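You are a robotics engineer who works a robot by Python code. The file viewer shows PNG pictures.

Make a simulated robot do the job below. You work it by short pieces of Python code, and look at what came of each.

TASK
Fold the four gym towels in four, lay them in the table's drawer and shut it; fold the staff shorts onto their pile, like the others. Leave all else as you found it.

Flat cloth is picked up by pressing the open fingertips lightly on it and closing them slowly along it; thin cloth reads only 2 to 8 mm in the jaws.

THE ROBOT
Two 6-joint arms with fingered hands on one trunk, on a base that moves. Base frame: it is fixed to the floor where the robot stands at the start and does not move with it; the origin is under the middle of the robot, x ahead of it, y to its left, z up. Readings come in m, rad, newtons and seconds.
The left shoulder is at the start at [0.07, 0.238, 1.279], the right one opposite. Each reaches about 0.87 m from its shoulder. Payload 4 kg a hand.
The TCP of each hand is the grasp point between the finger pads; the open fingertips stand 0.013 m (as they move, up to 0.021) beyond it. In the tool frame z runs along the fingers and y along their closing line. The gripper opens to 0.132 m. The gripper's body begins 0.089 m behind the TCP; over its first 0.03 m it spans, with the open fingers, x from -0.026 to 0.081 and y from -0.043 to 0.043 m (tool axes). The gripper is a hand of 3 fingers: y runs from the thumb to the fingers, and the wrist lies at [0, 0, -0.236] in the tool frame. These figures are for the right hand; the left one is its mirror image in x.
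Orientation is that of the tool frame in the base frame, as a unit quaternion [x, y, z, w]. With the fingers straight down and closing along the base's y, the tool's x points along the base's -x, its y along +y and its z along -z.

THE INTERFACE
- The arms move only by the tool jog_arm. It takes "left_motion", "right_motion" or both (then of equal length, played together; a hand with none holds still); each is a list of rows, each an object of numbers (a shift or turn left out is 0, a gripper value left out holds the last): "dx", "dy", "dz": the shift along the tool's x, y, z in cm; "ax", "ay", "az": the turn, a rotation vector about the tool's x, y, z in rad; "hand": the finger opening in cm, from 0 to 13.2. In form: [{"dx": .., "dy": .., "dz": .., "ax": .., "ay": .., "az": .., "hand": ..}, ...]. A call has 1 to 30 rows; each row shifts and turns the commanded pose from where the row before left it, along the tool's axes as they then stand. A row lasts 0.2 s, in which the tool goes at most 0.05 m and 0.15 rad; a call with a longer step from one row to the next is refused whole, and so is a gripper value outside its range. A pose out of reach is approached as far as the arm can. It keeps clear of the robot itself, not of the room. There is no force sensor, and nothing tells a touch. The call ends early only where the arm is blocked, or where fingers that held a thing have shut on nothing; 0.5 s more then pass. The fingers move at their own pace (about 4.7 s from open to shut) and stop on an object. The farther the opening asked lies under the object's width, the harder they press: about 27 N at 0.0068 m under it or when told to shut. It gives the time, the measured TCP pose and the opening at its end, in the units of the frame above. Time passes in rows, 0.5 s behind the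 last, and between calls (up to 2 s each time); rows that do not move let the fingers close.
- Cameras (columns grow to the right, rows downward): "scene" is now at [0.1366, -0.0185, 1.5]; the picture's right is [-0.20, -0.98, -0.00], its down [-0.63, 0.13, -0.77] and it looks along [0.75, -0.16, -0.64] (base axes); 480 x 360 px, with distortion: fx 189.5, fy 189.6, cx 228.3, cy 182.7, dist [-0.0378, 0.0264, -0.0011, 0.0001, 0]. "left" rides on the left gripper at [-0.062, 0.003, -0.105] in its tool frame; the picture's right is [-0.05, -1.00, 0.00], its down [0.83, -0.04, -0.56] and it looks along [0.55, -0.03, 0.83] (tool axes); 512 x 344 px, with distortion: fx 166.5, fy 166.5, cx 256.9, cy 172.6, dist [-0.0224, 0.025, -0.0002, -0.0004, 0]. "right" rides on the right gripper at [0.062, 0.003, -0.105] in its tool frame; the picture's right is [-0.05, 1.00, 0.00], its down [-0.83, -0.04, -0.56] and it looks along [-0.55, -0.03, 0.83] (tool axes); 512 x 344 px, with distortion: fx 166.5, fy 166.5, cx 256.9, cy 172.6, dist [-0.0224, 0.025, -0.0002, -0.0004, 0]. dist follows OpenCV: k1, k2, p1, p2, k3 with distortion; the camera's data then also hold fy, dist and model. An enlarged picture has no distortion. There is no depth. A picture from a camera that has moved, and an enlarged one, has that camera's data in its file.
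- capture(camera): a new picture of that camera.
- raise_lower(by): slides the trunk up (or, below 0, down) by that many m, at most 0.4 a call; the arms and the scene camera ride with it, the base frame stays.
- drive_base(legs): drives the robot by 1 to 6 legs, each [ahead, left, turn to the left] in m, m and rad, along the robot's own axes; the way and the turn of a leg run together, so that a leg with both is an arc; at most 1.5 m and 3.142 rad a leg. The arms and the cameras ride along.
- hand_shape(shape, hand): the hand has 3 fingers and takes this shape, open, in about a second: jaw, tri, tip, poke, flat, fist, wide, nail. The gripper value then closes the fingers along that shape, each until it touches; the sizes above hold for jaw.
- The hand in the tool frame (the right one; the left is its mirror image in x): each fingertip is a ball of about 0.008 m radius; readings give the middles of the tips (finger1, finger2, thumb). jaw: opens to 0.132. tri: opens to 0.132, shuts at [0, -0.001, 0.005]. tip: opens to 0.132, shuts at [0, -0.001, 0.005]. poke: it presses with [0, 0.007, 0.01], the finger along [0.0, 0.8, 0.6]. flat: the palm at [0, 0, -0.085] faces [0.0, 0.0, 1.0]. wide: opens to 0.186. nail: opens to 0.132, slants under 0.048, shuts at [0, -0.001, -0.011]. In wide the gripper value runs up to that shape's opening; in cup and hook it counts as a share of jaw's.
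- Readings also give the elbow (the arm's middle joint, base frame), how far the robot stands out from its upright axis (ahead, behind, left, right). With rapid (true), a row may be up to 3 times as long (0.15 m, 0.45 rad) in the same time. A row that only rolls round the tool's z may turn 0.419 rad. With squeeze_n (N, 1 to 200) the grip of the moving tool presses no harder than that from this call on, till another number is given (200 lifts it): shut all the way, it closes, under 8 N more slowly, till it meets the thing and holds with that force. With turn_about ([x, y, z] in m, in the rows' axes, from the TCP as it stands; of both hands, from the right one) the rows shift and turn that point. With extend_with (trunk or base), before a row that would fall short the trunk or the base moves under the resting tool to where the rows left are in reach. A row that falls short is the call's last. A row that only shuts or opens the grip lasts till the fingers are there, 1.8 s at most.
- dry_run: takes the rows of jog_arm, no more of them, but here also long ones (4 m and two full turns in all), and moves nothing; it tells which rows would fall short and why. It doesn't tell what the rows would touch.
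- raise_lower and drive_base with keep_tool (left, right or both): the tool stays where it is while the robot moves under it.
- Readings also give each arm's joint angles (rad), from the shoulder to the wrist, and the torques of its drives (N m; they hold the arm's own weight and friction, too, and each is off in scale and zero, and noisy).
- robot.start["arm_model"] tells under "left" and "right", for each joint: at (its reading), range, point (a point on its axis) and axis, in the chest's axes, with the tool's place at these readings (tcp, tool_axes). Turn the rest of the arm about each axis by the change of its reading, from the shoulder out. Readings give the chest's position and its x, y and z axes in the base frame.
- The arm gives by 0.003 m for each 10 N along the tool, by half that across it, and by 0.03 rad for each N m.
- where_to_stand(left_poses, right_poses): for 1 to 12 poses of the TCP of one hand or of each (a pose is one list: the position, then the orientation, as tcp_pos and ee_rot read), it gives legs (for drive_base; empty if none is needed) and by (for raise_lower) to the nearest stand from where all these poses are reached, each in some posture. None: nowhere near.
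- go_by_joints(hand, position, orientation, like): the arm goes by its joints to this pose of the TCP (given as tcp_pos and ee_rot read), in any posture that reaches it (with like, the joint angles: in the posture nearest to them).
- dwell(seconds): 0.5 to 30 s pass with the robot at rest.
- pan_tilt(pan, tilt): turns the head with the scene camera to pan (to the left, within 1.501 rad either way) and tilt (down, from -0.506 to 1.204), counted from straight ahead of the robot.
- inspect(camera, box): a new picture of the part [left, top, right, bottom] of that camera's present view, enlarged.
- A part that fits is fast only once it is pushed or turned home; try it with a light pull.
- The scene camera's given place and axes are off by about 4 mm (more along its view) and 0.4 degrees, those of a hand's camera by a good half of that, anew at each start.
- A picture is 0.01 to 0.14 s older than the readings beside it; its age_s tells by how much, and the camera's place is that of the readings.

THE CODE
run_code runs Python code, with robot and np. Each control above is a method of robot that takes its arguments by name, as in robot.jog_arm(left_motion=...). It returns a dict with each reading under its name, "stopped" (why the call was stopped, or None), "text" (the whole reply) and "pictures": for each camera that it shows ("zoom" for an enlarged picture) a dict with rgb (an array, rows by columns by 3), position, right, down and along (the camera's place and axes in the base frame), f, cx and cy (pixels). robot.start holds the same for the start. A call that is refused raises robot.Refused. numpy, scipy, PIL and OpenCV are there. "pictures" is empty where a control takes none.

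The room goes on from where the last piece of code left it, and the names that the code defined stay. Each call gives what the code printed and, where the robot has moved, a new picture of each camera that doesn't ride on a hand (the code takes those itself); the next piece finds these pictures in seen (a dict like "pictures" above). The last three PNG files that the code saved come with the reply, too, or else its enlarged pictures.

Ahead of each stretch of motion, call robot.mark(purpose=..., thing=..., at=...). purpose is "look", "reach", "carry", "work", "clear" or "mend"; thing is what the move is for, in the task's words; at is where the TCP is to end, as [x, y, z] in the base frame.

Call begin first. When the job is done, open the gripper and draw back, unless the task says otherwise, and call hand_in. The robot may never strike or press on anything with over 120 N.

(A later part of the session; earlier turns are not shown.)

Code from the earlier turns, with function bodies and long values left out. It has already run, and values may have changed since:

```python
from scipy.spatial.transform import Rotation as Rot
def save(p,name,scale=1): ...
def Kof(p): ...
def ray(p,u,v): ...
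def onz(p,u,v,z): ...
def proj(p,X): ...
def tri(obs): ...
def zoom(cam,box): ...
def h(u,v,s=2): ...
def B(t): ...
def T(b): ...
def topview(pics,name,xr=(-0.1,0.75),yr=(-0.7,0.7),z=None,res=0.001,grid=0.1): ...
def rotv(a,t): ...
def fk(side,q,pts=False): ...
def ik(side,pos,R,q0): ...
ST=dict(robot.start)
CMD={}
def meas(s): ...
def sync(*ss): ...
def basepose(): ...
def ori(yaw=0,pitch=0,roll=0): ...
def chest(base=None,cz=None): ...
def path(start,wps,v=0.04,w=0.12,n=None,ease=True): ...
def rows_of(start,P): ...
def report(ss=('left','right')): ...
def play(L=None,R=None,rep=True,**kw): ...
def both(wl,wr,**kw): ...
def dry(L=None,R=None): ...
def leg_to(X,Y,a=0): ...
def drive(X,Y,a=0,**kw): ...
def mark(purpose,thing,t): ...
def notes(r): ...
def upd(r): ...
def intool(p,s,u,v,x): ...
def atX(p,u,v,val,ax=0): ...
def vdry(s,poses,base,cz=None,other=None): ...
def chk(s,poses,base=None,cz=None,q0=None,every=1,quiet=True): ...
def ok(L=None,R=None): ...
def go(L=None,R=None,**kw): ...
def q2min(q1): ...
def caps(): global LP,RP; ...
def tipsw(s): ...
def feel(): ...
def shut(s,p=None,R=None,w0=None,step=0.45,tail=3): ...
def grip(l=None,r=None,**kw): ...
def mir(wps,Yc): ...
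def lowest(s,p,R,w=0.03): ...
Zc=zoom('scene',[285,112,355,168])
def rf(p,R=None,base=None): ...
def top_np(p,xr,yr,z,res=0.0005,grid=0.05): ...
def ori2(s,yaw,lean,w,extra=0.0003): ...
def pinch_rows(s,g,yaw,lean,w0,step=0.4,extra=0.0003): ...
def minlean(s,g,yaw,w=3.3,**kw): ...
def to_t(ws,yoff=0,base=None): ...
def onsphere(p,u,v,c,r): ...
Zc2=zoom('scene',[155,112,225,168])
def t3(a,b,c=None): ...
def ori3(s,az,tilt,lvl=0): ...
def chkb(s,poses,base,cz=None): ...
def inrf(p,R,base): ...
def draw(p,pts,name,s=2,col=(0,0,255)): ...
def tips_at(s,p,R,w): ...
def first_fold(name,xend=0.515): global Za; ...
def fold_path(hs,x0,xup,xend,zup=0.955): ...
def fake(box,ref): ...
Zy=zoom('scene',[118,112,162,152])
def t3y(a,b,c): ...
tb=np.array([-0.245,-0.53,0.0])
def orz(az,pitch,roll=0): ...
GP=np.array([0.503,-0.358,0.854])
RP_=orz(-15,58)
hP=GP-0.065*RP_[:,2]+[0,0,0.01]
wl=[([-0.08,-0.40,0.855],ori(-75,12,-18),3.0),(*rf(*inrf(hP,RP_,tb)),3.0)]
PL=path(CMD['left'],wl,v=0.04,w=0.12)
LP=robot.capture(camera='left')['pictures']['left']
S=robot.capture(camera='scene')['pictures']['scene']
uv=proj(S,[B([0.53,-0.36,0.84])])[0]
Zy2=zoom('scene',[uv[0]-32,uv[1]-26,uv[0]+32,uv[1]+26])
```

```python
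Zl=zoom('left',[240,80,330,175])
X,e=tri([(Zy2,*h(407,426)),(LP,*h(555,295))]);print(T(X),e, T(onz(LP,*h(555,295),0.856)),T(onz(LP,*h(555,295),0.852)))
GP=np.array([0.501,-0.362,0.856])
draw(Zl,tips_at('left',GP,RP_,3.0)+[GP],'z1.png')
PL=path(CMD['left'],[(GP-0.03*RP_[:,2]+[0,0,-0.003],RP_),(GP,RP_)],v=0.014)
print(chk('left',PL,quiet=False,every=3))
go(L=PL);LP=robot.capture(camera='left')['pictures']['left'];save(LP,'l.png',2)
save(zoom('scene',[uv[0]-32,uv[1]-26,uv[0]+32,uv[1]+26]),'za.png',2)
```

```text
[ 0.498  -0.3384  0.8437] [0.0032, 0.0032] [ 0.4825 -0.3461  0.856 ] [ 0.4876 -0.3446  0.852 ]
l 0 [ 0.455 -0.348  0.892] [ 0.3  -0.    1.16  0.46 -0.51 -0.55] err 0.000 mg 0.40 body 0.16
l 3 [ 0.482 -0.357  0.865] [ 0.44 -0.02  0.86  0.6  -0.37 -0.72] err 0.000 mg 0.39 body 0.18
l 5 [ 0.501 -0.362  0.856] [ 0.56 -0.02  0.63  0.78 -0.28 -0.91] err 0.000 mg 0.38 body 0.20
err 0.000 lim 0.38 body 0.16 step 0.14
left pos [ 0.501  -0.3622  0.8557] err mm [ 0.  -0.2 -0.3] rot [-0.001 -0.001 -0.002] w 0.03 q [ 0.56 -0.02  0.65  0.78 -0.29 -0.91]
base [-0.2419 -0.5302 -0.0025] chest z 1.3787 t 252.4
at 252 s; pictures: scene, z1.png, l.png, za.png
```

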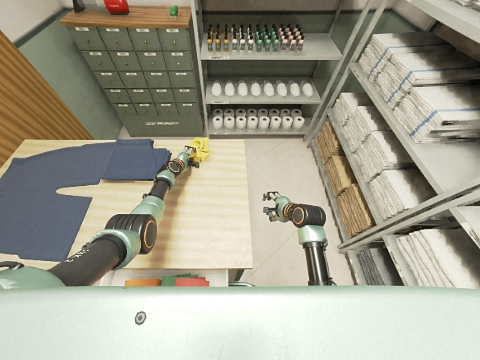

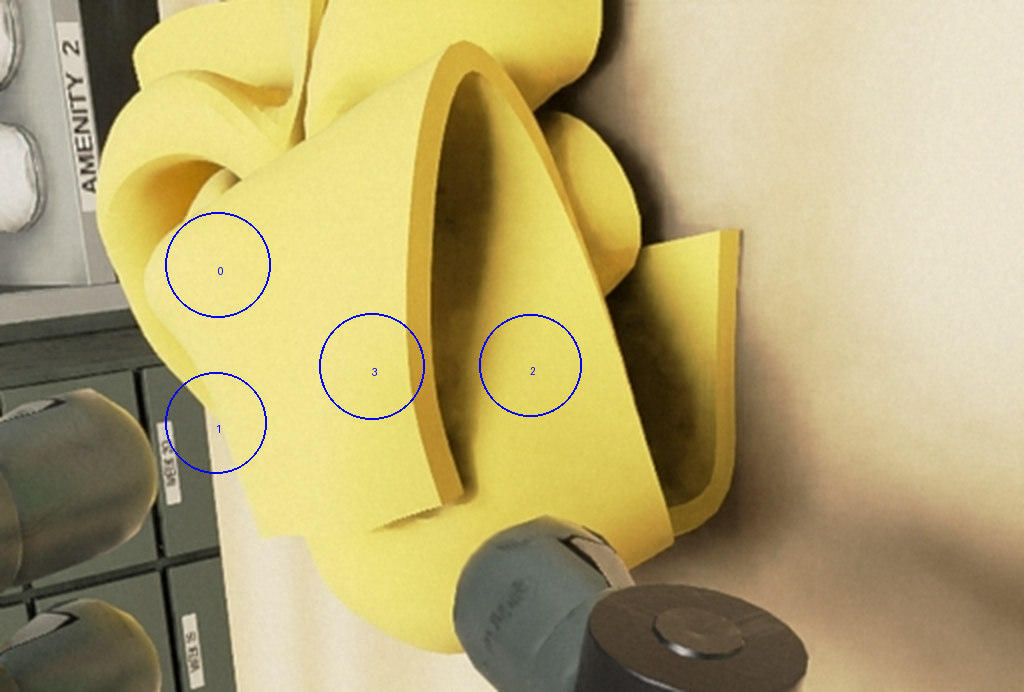

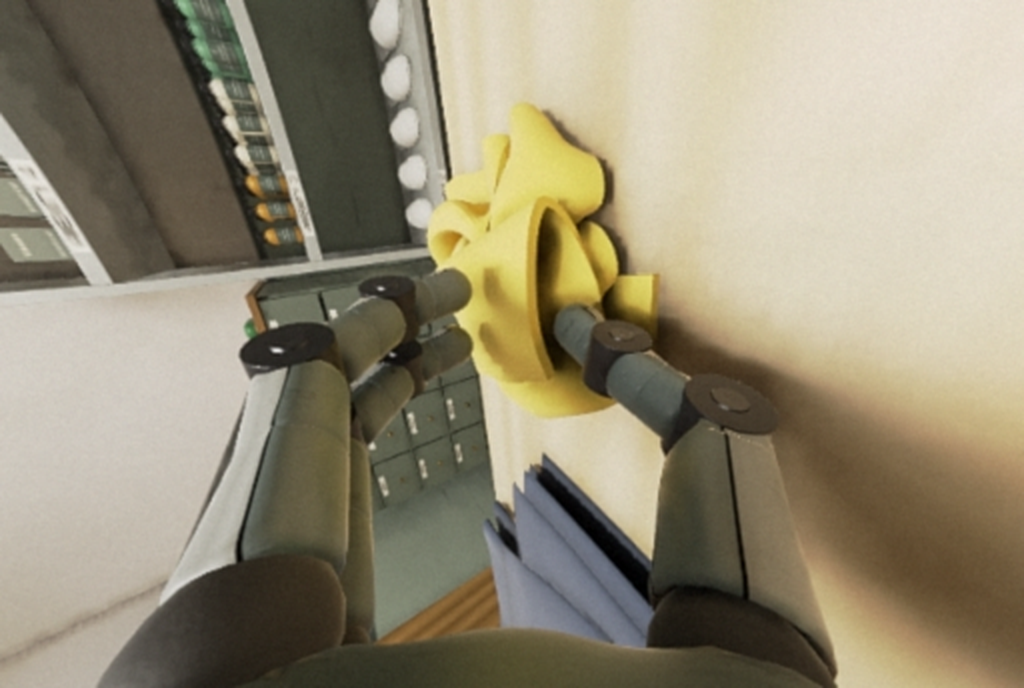

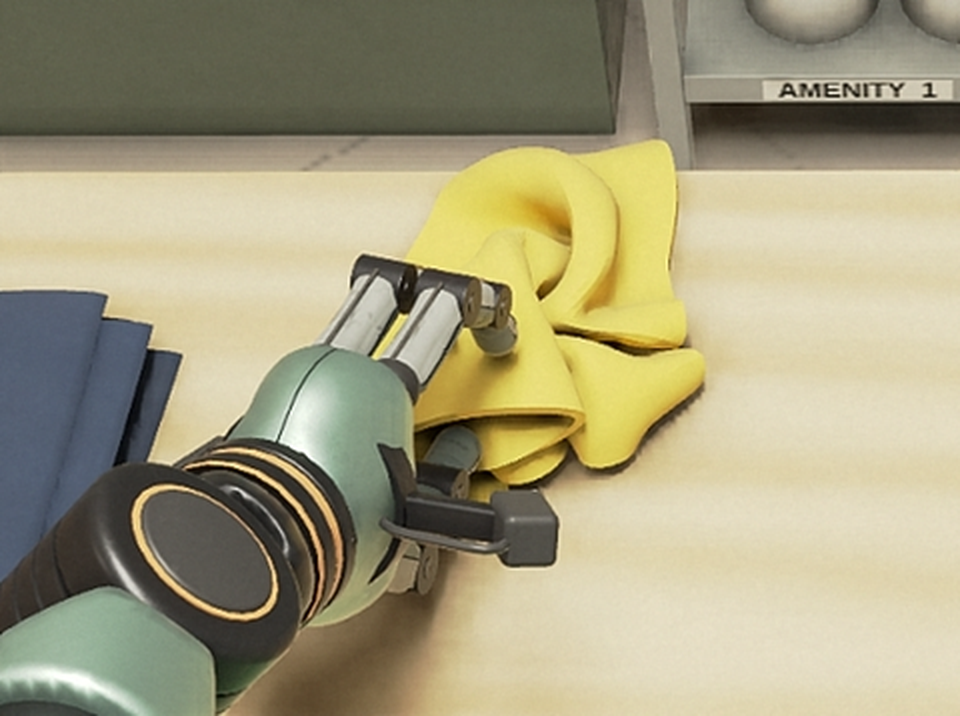

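```python
mark('work','yellow gym towel',[0.37,-0.43,1.21])
grip(l=0);print(ST['left_gripper_width']);LP=robot.capture(camera='left')['pictures']['left'];save(LP,'l.png',2)
PL=path(CMD['left'],[([0.49,-0.365,0.92],orz(-15,54)),([0.44,-0.39,1.07],ori(-10,46,-18)),([0.37,-0.43,1.21],ori(-10,42,-28))],v=0.03)
print(chk('left',PL))
go(L=PL);LP=robot.capture(camera='left')['pictures']['left'];save(LP,'l2.png',2)
S=robot.capture(camera='scene')['pictures']['scene'];uv=proj(S,[B([0.37,-0.43,1.05])])[0]
Zh=zoom('scene',[uv[0]-65,uv[1]-52,uv[0]+65,uv[1]+52]);save(Zh,'za.png',2)
```

```text
0.0
err 0.000 lim 0.22 body 0.13 step 0.19
left pos [ 0.3695 -0.4302  1.2102] err mm [-0.5 -0.2  0.2] rot [ 0.    -0.003 -0.001] w 0.0 q [ 0.56 -0.1   1.98  0.4  -1.78 -0.1 ]
base [-0.2419 -0.5302 -0.0025] chest z 1.3787 t 258.2
at 259 s; pictures: scene, l.png, l2.png, za.png
```

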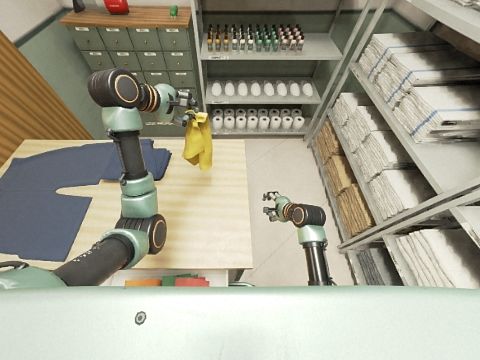

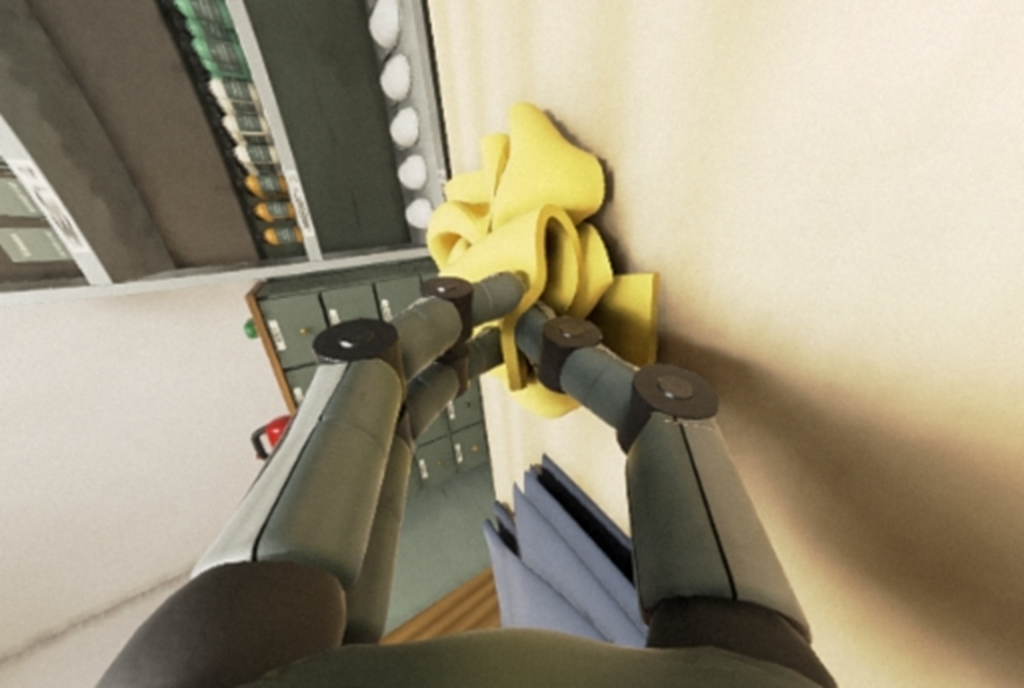

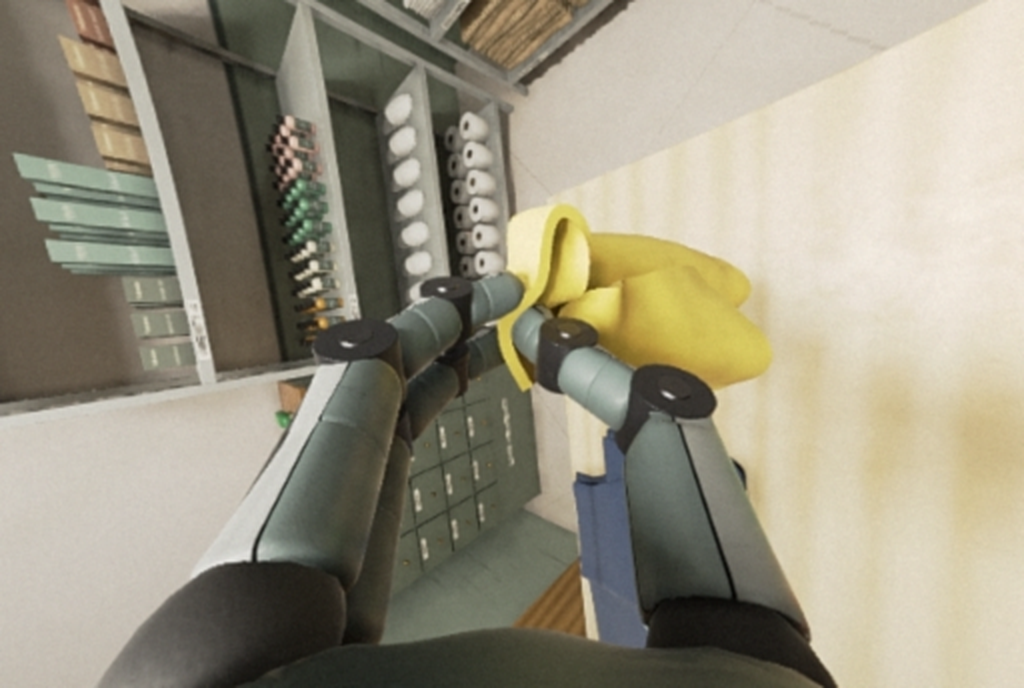

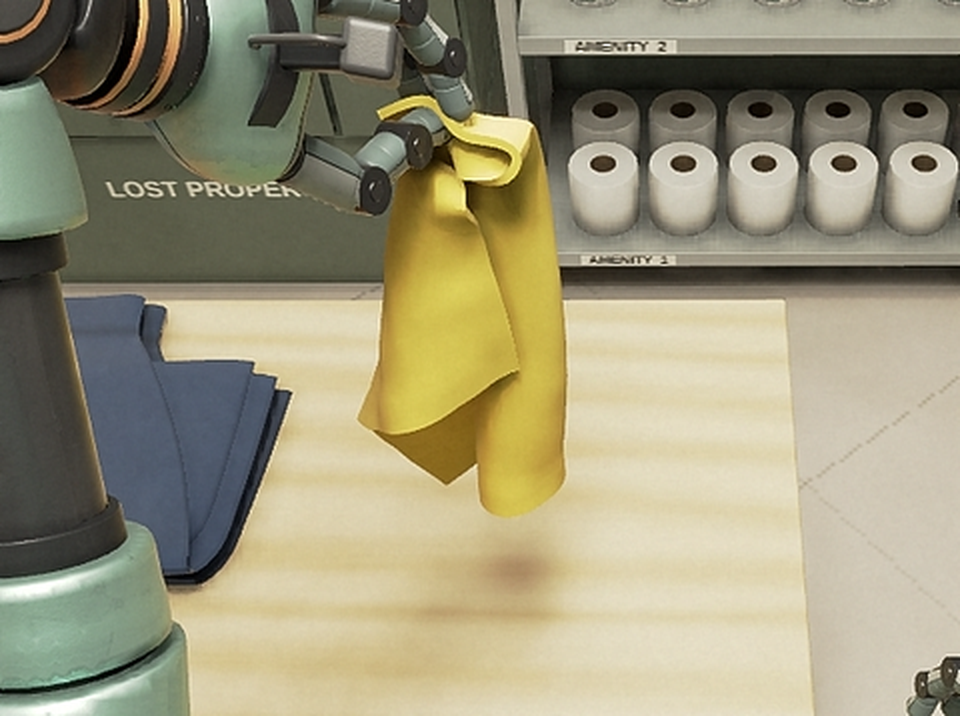

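```python
for Xq in(0.32,0.35,0.38): print(atX(Zh,*h(519,370),Xq))
Rq=ori(0,0,85);Rq=Rot.from_euler('z',-15,degrees=True).as_matrix()@Rq
hq=np.array([0.325,-0.56,1.02])
PR=path(CMD['right'],[(hq,Rq,3.5)],v=0.035,w=0.12)
print(len(PR),chk('right',PR))
mark('reach','yellow gym towel',hq)
go(R=PR);RP=robot.capture(camera='right')['pictures']['right'];save(RP,'r.png',2)
Zh=zoom('scene',[uv[0]-55,uv[1]-45,uv[0]+65,uv[1]+50]);save(Zh,'za.png',2)
```

```text
[ 0.32   -0.4571  1.0984]
[ 0.35   -0.4519  1.0658]
[ 0.38   -0.4466  1.0331]
13 err 0.000 lim 0.39 body 0.15 step 0.12
right pos [ 0.3253 -0.5604  1.0197] err mm [ 0.3 -0.4 -0.3] rot [0.    0.003 0.003] w 0.0345 q [ 0.3   0.04  1.25  1.52 -1.32 -0.01]
base [-0.2419 -0.5302 -0.0025] chest z 1.3786 t 262.0
at 263 s; pictures: scene, r.png, za.png
```

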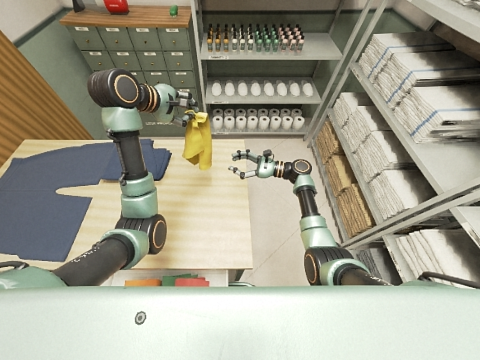

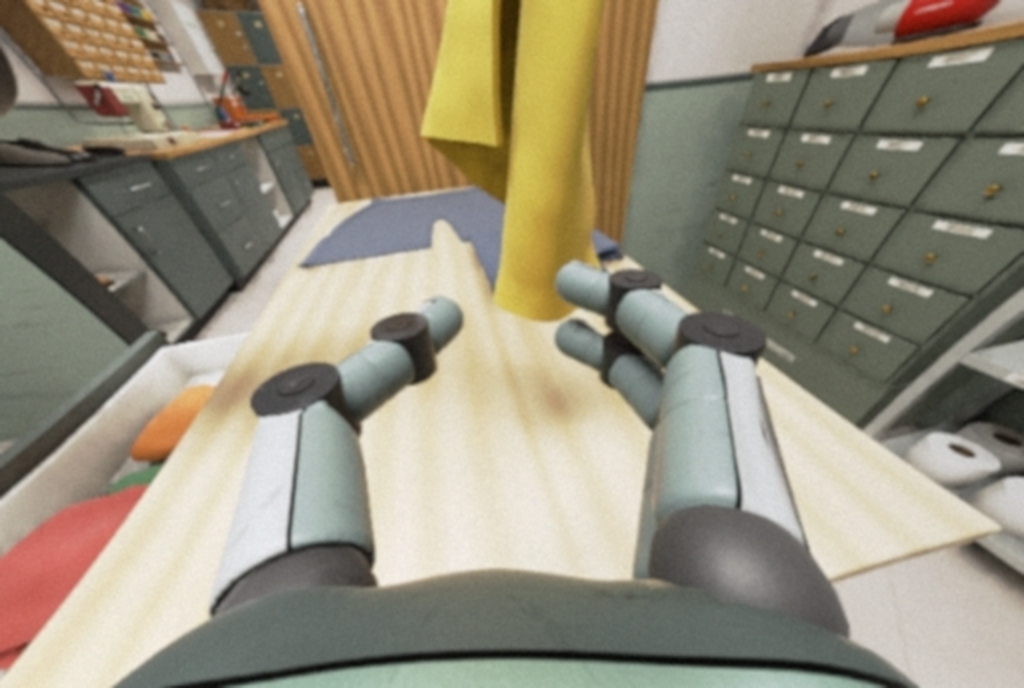

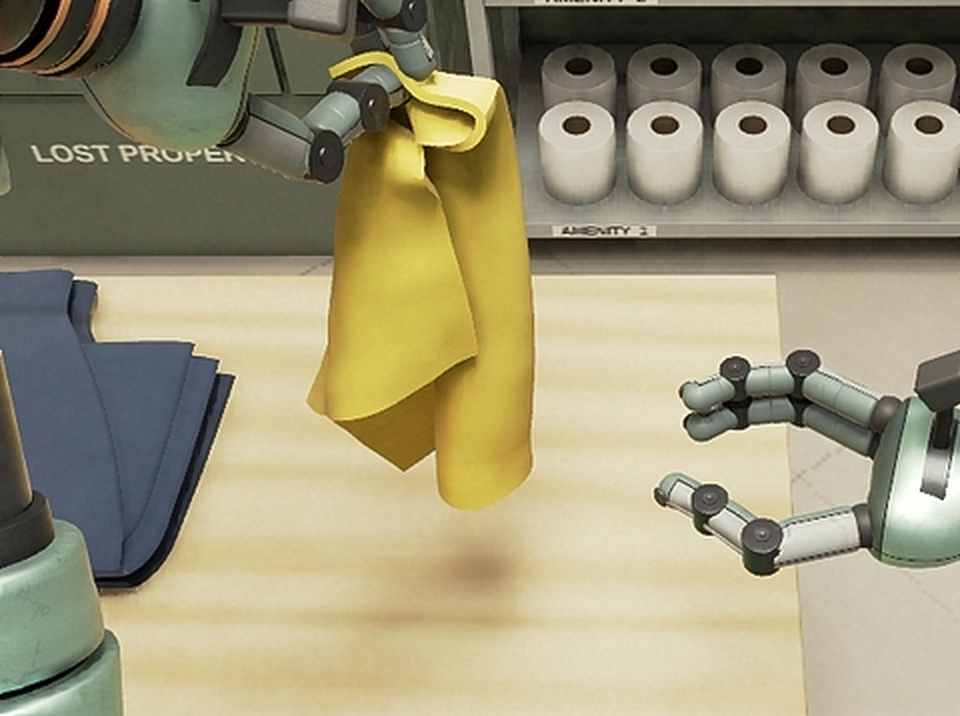

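```python
Zr=zoom('right',[195,0,315,100]);save(Zr,'z1.png',2)
for nm,a,b in[('Q',(477,356),(498,146)),('flap left',(331,418),(423,137)),('tube bottom',(480,508),(535,320))]:
    X,e=tri([(Zh,*h(*a)),(RP,*h(*b))]);print(nm,T(X),e)
save(zoom('left',[235,90,335,200]),'z2.png',2)
```

```text
Q [ 0.3495 -0.4481  1.0624] [0.0011, 0.0011]
flap left [ 0.3111 -0.3825  1.063 ] [0.0005, 0.0005]
tube bottom [ 0.3688 -0.4326  0.9242] [0.0058, 0.0058]
at 263 s; pictures: z1.png, z2.png
```

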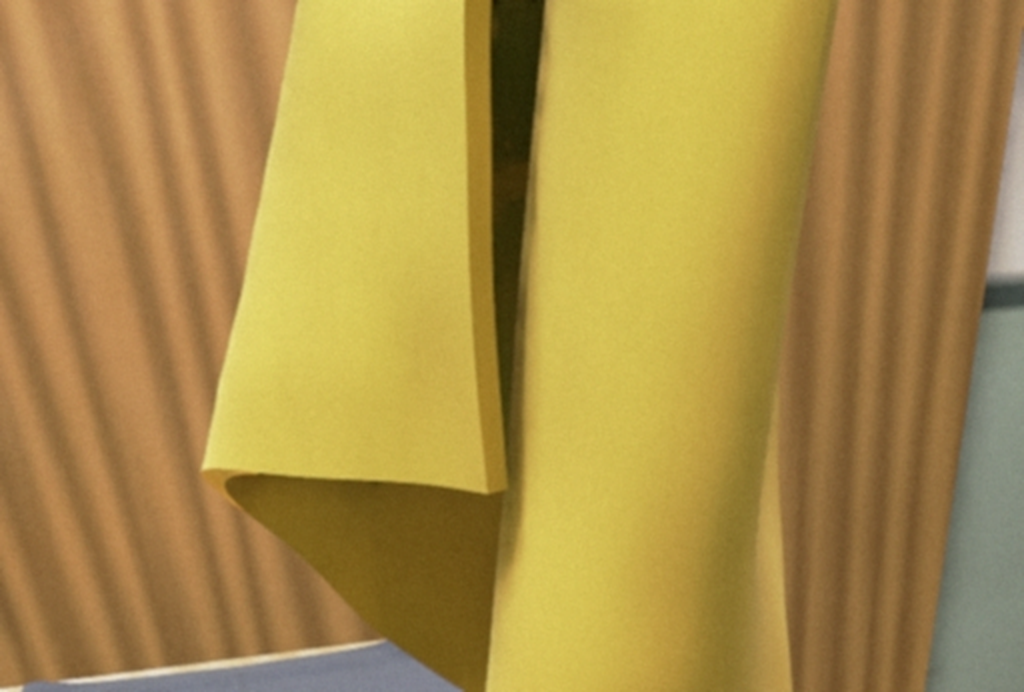

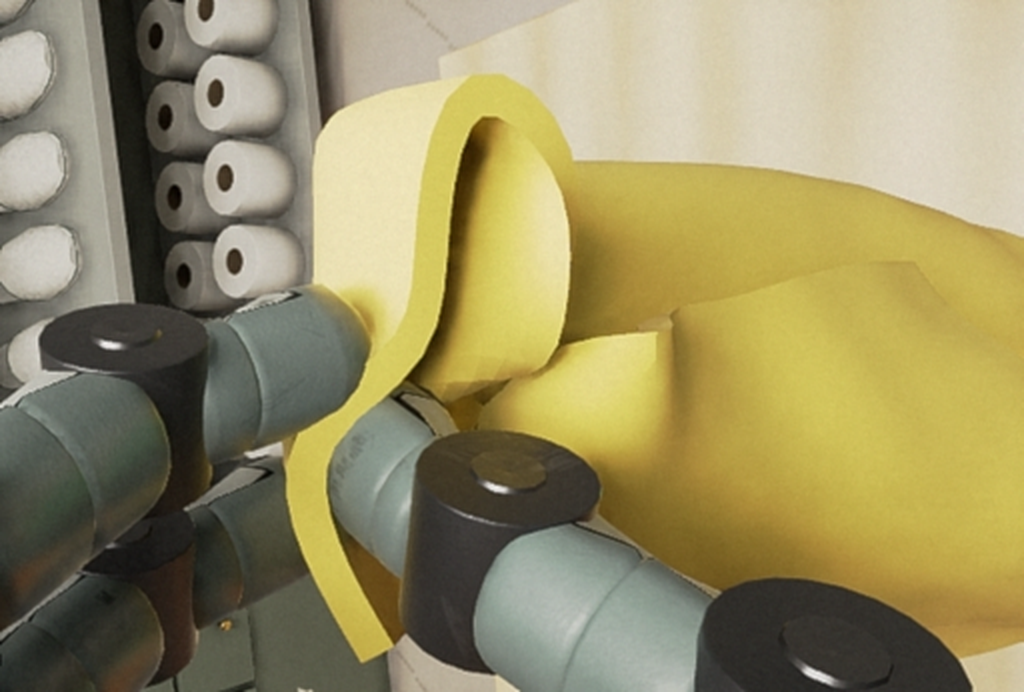

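```python
Rq=Rot.from_euler('z',8,degrees=True).as_matrix()@ori(0,0,88)
GQ=np.array([0.3405,-0.436,1.083])
PR=path(CMD['right'],[(GQ-0.05*Rq[:,2],Rq,2.4),(GQ-0.03*Rq[:,2],Rq,2.4)],v=0.025,w=0.1)
PR+=path(PR[-1],[(GQ,Rq,2.4)],v=0.009)
print(len(PR),chk('right',PR))
mark('reach','yellow gym towel',GQ)
go(R=PR);RP=robot.capture(camera='right')['pictures']['right'];save(RP,'r.png',2)
Zh=zoom('scene',[uv[0]-40,uv[1]-40,uv[0]+60,uv[1]+40]);save(Zh,'za.png',2)
```

```text
10 err 0.000 lim 0.23 body 0.11 step 0.19
right pos [ 0.3413 -0.4359  1.0824] err mm [ 0.8  0.1 -0.6] rot [ 0.    -0.003 -0.003] w 0.0245 q [ 0.77 -0.18  0.64  1.41 -1.56 -0.17]
base [-0.2419 -0.5302 -0.0025] chest z 1.3786 t 265.1
at 266 s; pictures: scene, r.png, za.png
```

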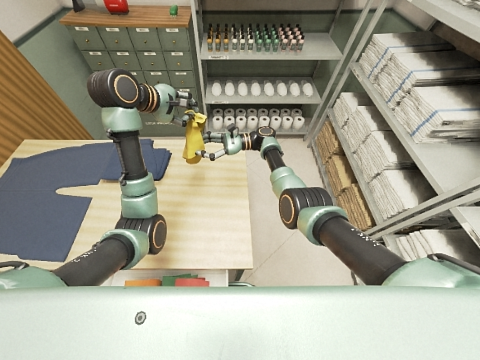

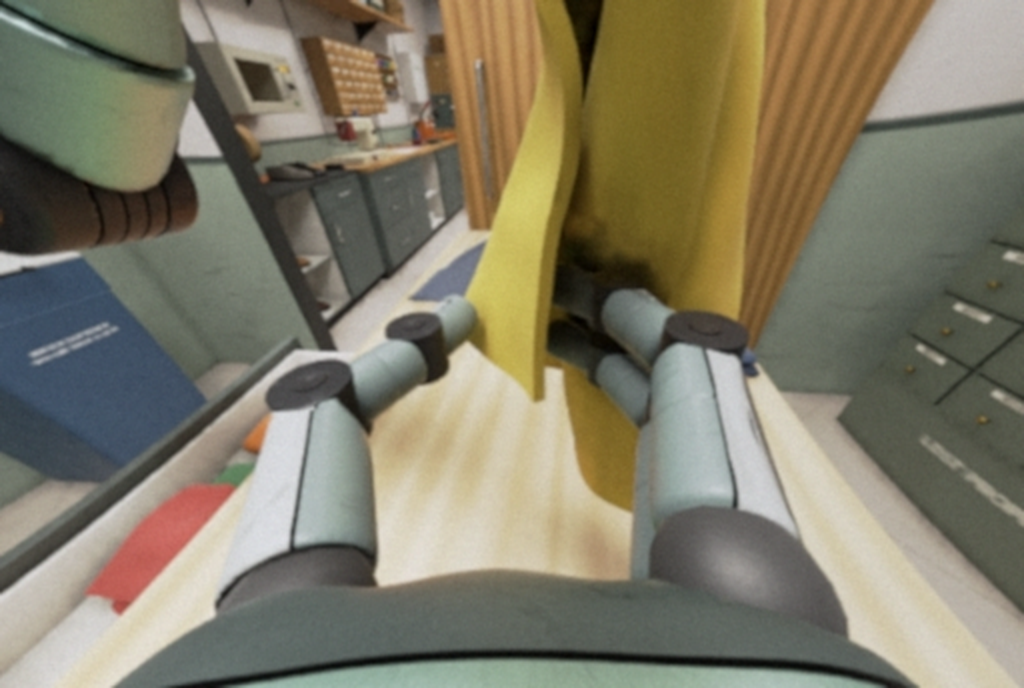

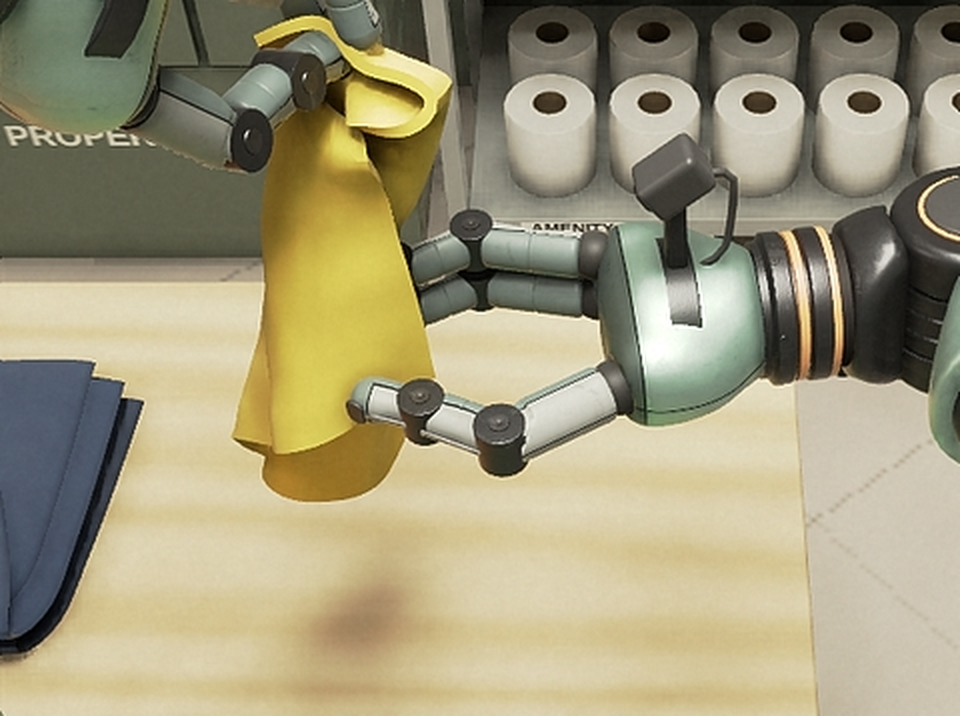

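```python
mark('work','yellow gym towel',[0.37,-0.565,1.14])
g2=GQ-0.003*Rq[:,2]
play(R=[[g2,Rq,1.6],[g2,Rq,0.0]]+[[g2,Rq,0.0]]*5)
RP=robot.capture(camera='right')['pictures']['right'];save(RP,'r2.png',2)
wl=[([0.37,-0.425,1.18],ori(-8,40,-26)),([0.37,-0.415,1.14],ori(-5,38,-22))]
wr=[([0.35,-0.51,1.10],ori(0,15,66)),([0.37,-0.565,1.14],ori(0,30,42))]
PL,PR=both(wl,wr,v=0.018,w=0.1)
print(len(PL),chk('left',PL),chk('right',PR),[round(float(np.linalg.norm(a[0]-b[0])),3) for a,b in zip(PL,PR)])
go(PL,PR);LP=robot.capture(camera='left')['pictures']['left'];save(LP,'l.png',2)
Zh=zoom('scene',[165,95,285,190]);save(Zh,'za.png',2)
```

```text
right pos [ 0.34   -0.4393  1.0831] err mm [-0.9 -0.4 -0. ] rot [ 0.    -0.003 -0.003] w 0.0 q [ 0.75 -0.17  0.66  1.41 -1.57 -0.15]
base [-0.2419 -0.5302 -0.0025] chest z 1.3786 t 269.4
12 err 0.000 lim 0.22 body 0.07 step 0.02 err 0.000 lim 0.24 body 0.06 step 0.17 [0.129, 0.124, 0.119, 0.116, 0.114, 0.116, 0.119, 0.123, 0.13, 0.138, 0.147, 0.15]
left pos [ 0.3699 -0.415   1.1406] err mm [-0.1 -0.   0.6] rot [-0.003 -0.004 -0.001] w 0.0 q [ 0.45 -0.12  1.94  0.27 -1.72 -0.07]
right pos [ 0.3694 -0.566   1.1409] err mm [-0.6 -1.   0.9] rot [-0.005  0.003  0.001] w 0.0 q [ 0.54 -0.16  1.71  0.58 -1.7   0.08]
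base [-0.2419 -0.5302 -0.0025] chest z 1.3786 t 273.1
at 274 s; pictures: scene, r2.png, l.png, za.png
```

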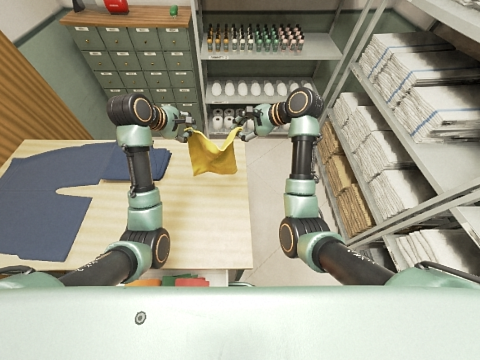

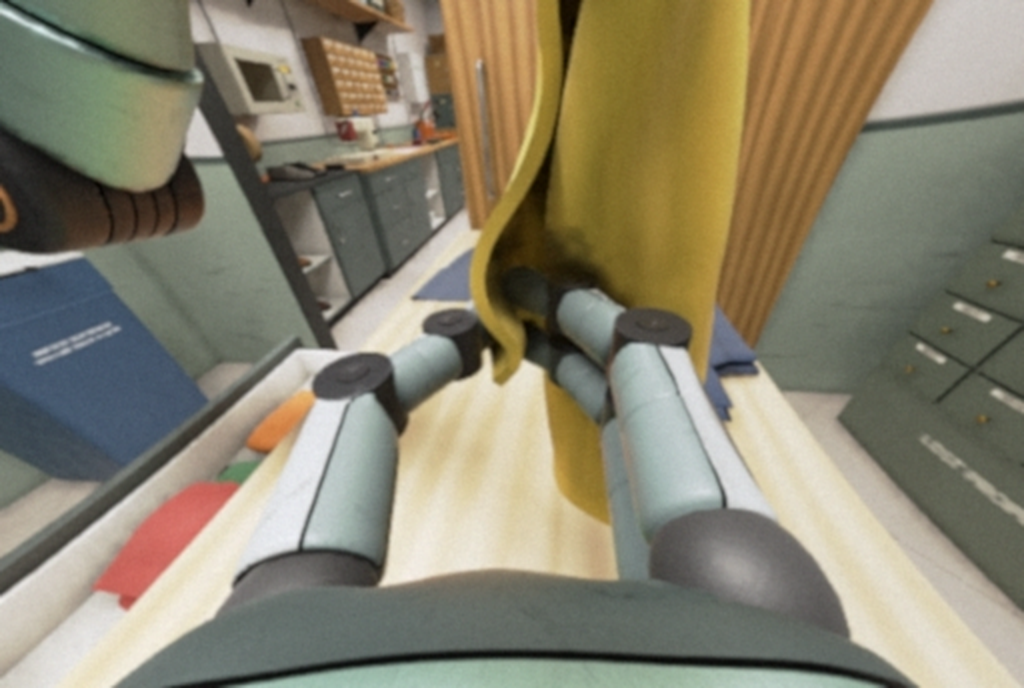

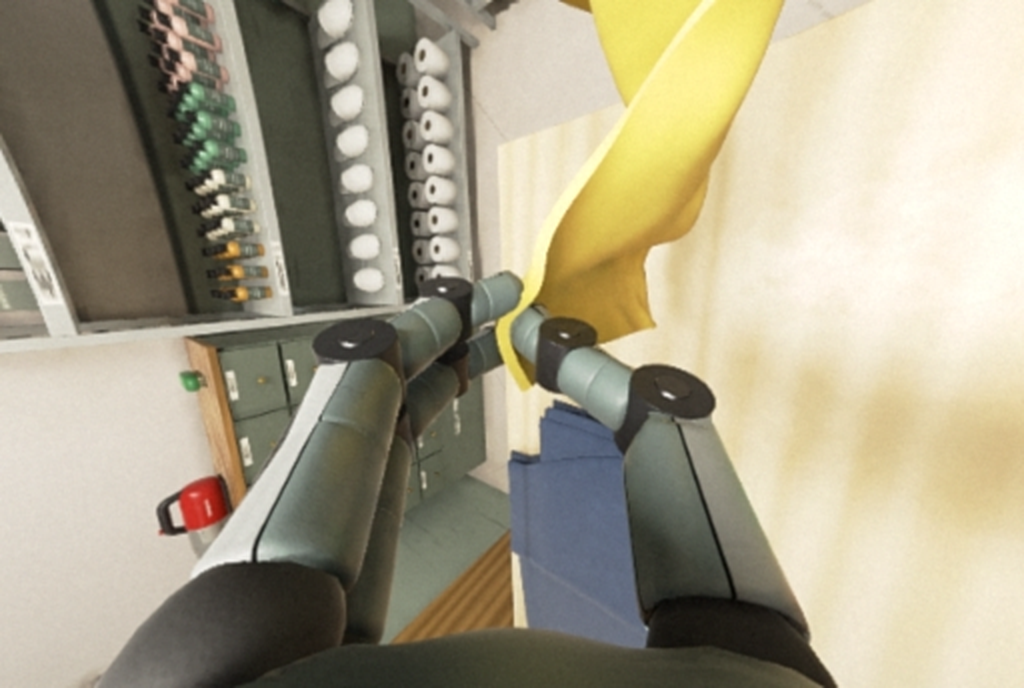

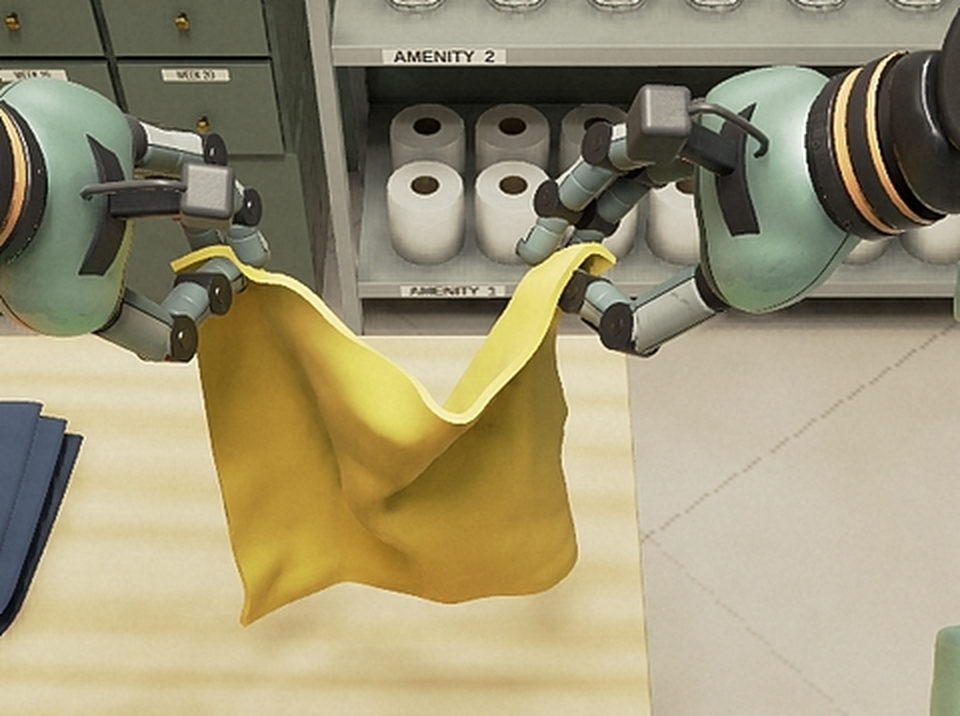

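```python
Yc=-0.46;hs=0.108
wr=[([0.385,Yc-hs,1.125],ori(0,42,24))]
PL,PR=both(mir(wr,Yc),wr,v=0.014,w=0.08)
print(len(PL),chk('left',PL),chk('right',PR))
mark('work','yellow gym towel',wr[0][0])
go(PL,PR);caps()
Zh=zoom('scene',[150,95,280,195]);save(Zh,'za.png',2)
```

```text
6 err 0.000 lim 0.30 body 0.10 step 0.06 err 0.002 lim 0.00 body -0.21 step 0.11
DRY: right hand would fall short: row 3, 4, 5 (row 3: the arm would meet the robot's body; short by 0.004 m and 0.07 rad; the last pose is in reach with the trunk moved by -0.5 m; with extend_with the robot looks for a place from which the rows are in reach)
Traceback (most recent call last):
  File "code91", line 6, in <module>
    go(PL,PR);caps()
    ~~^^^^^^^
  File "code20", line 13, in go
    if not ok(L,R): raise RuntimeError('dry run failed')
                    ^^^^^^^^^^^^^^^^^^^^^^^^^^^^^^^^^^^^
RuntimeError: dry run failed
at 274 s; pictures: scene
```

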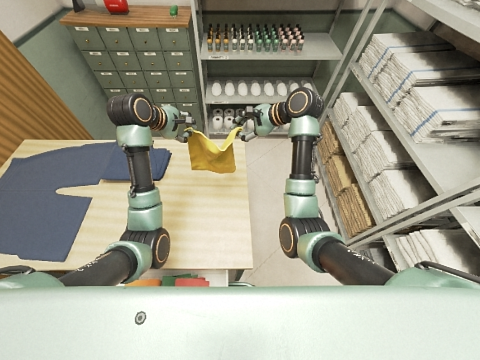

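```python
Yc=-0.505;hs=0.108
wr=[([0.385,Yc-hs,1.125],ori(0,42,25))]
PL,PR=both(mir(wr,Yc),wr,v=0.014,w=0.08)
print(len(PL),chk('left',PL),chk('right',PR))
go(PL,PR);caps()
Zh=zoom('scene',[155,95,285,195]);save(Zh,'za.png',2)
```

```text
6 err 0.000 lim 0.29 body 0.08 step 0.03 err 0.000 lim 0.17 body -0.04 step 0.07
DRY: right hand would fall short: row 5, 6 (row 5: the arm would meet the robot's body; short by 0.008 m and 0.052 rad; the last pose is in reach with the trunk moved by -0.1 m; with extend_with the robot looks for a place from which the rows are in reach)
Traceback (most recent call last):
  File "code92", line 5, in <module>
    go(PL,PR);caps()
    ~~^^^^^^^
  File "code20", line 13, in go
    if not ok(L,R): raise RuntimeError('dry run failed')
                    ^^^^^^^^^^^^^^^^^^^^^^^^^^^^^^^^^^^^
RuntimeError: dry run failed
at 276 s; pictures: scene
```

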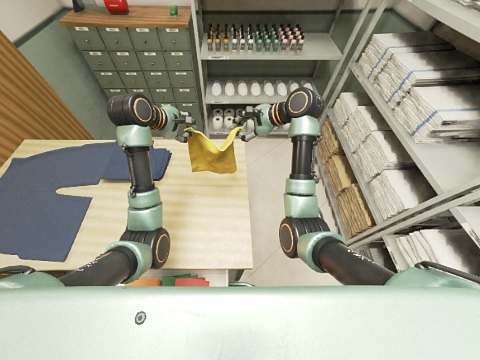

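```python
Yc=-0.52;hs=0.108
wr=[([0.385,Yc-hs,1.125],ori(0,42,29))]
PL,PR=both(mir(wr,Yc),wr,v=0.014,w=0.08)
print(len(PL),chk('left',PL),chk('right',PR))
go(PL,PR);caps()
Zh=zoom('scene',[160,95,290,195]);save(Zh,'za.png',2)
```

```text
6 err 0.000 lim 0.29 body 0.09 step 0.05 err 0.000 lim 0.25 body 0.06 step 0.04
left pos [ 0.3848 -0.4121  1.1251] err mm [-0.2 -0.1  0.1] rot [ 0.002 -0.004  0.004] w 0.0 q [ 0.41 -0.01  1.87  0.49 -1.54 -0.01]
right pos [ 0.3848 -0.6278  1.1247] err mm [-0.2  0.2 -0.3] rot [-0.005  0.002 -0.002] w 0.0 q [ 0.42 -0.12  1.86  0.39 -1.56 -0.05]
base [-0.2419 -0.5302 -0.0025] chest z 1.3786 t 280.9
at 282 s; pictures: scene, l.png, r.png, za.png
```

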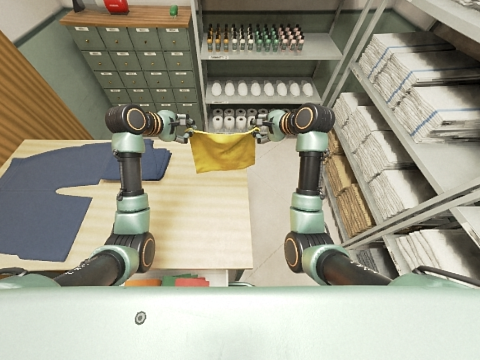

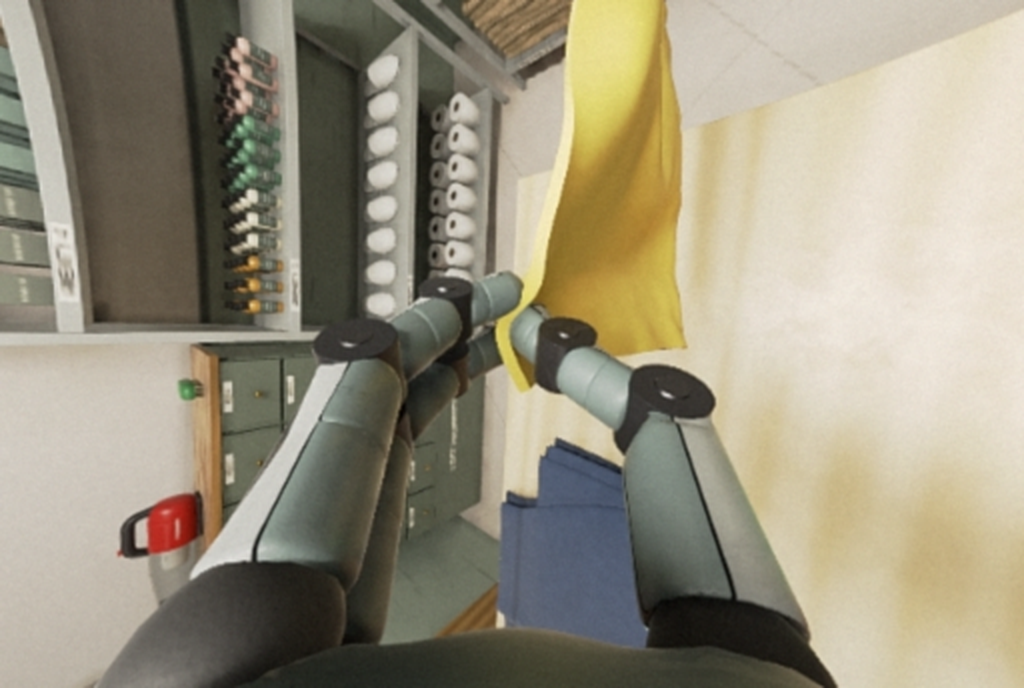

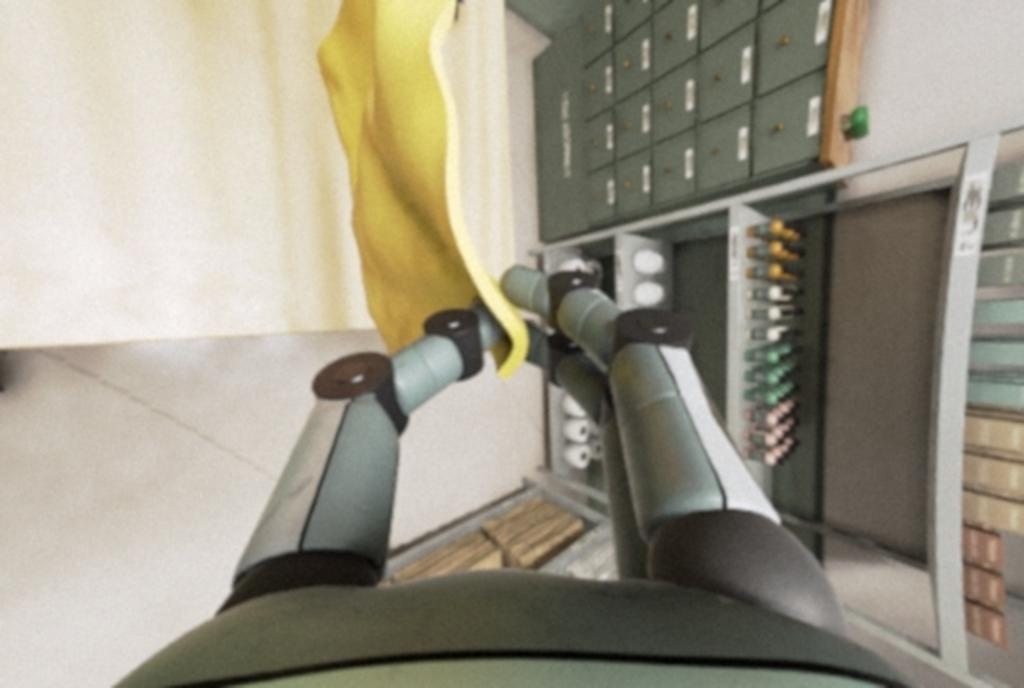

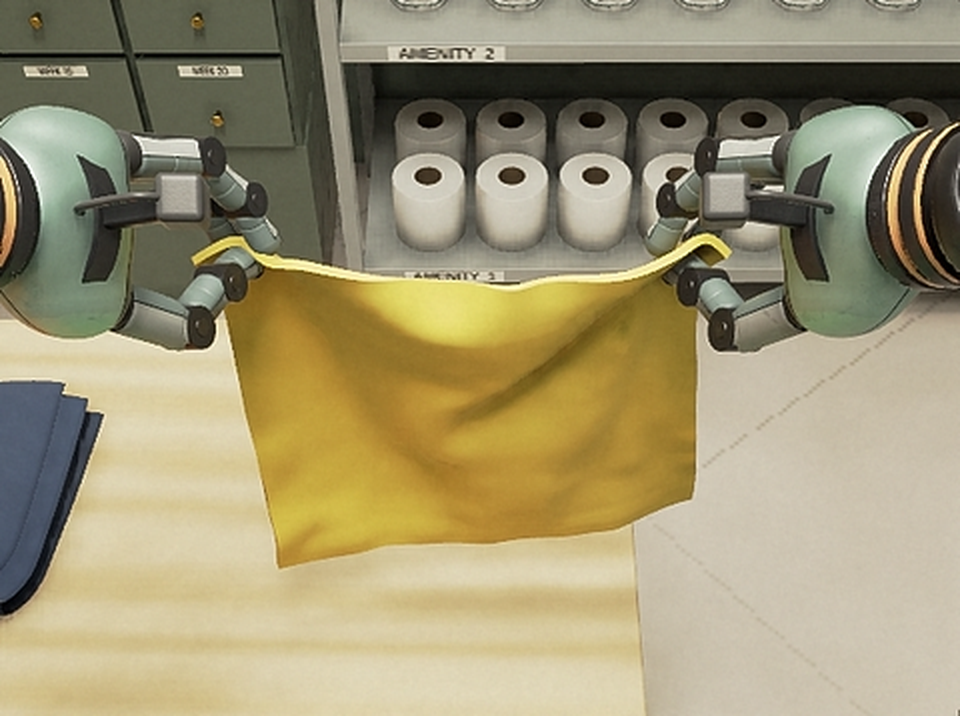

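```python
X,e=tri([(Zh,*h(280,568)),(LP,*h(686,347))]);print(T(X),e)
tb=np.array([-0.415,-0.452,0.0])
print(chkb('left',[meas('left')],tb),chkb('right',[meas('right')],tb))
mark('carry','yellow gym towel',meas('left')[0])
drive(*tb,keep_tool='both');report()
Yc=float(basepose()[1]);hs=0.111
wr=[([0.385,Yc-hs-0.012,1.108],ori(0,42,27)),([0.35,Yc-hs,1.072],ori(0,42,25)),([0.29,Yc-hs,1.037],ori(0,42,24)),([0.20,Yc-hs,0.957],ori(0,43,24)),([0.11,Yc-hs,0.874],ori(0,44,24)),([0.062,Yc-hs,0.838],ori(0,45,24)),([0.043,Yc-hs,0.829],ori(0,46,24))]
wl=mir(wr,Yc);wl[0][0][1]=Yc+hs-0.012
PL,PR=both(wl,wr,v=0.02)
print(len(PL),chk('left',PL),chk('right',PR),lowest('right',PR[-1][0],PR[-1][1],0.026))
mark('work','yellow gym towel',PR[-1][0])
go(PL,PR);caps()
Za=zoom('scene',[175,150,285,235]);save(Za,'za.png',2)
```

```text
[ 0.3879 -0.3917  0.8588] [0.0028, 0.0028]
err 0.000 lim 0.25 body 0.18 step 0.00 err 0.000 lim 0.50 body 0.42 step 0.00
base [-0.416  -0.4536  0.0035]
left pos [ 0.3847 -0.4114  1.1251] err mm [0. 0. 0.] rot [0. 0. 0.] w 0.0 q [ 0.97 -0.15  0.87  0.4  -1.12 -0.15]
right pos [ 0.3843 -0.6277  1.1248] err mm [0. 0. 0.] rot [0. 0. 0.] w 0.0 q [ 0.96  0.09  0.9   0.64 -1.22 -0.28]
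base [-0.416  -0.4536  0.0035] chest z 1.3787 t 286.5
30 err 0.000 lim 0.26 body 0.06 step 0.11 err 0.000 lim 0.30 body 0.06 step 0.11 (np.float64(0.8003), 6)
left pos [ 0.0427 -0.3418  0.8284] err mm [-0.3  0.7 -0.6] rot [-0.     0.002  0.001] w 0.0 q [-0.32 -0.09  1.7   0.6  -0.71 -0.56]
right pos [ 0.0425 -0.5646  0.8282] err mm [-0.5 -0.  -0.8] rot [-0.005  0.002  0.002] w 0.0 q [-0.32 -0.1   1.7   0.58 -0.71 -0.57]
base [-0.4158 -0.4536  0.0035] chest z 1.3787 t 293.1
at 293 s; pictures: scene, l.png, r.png, za.png
```

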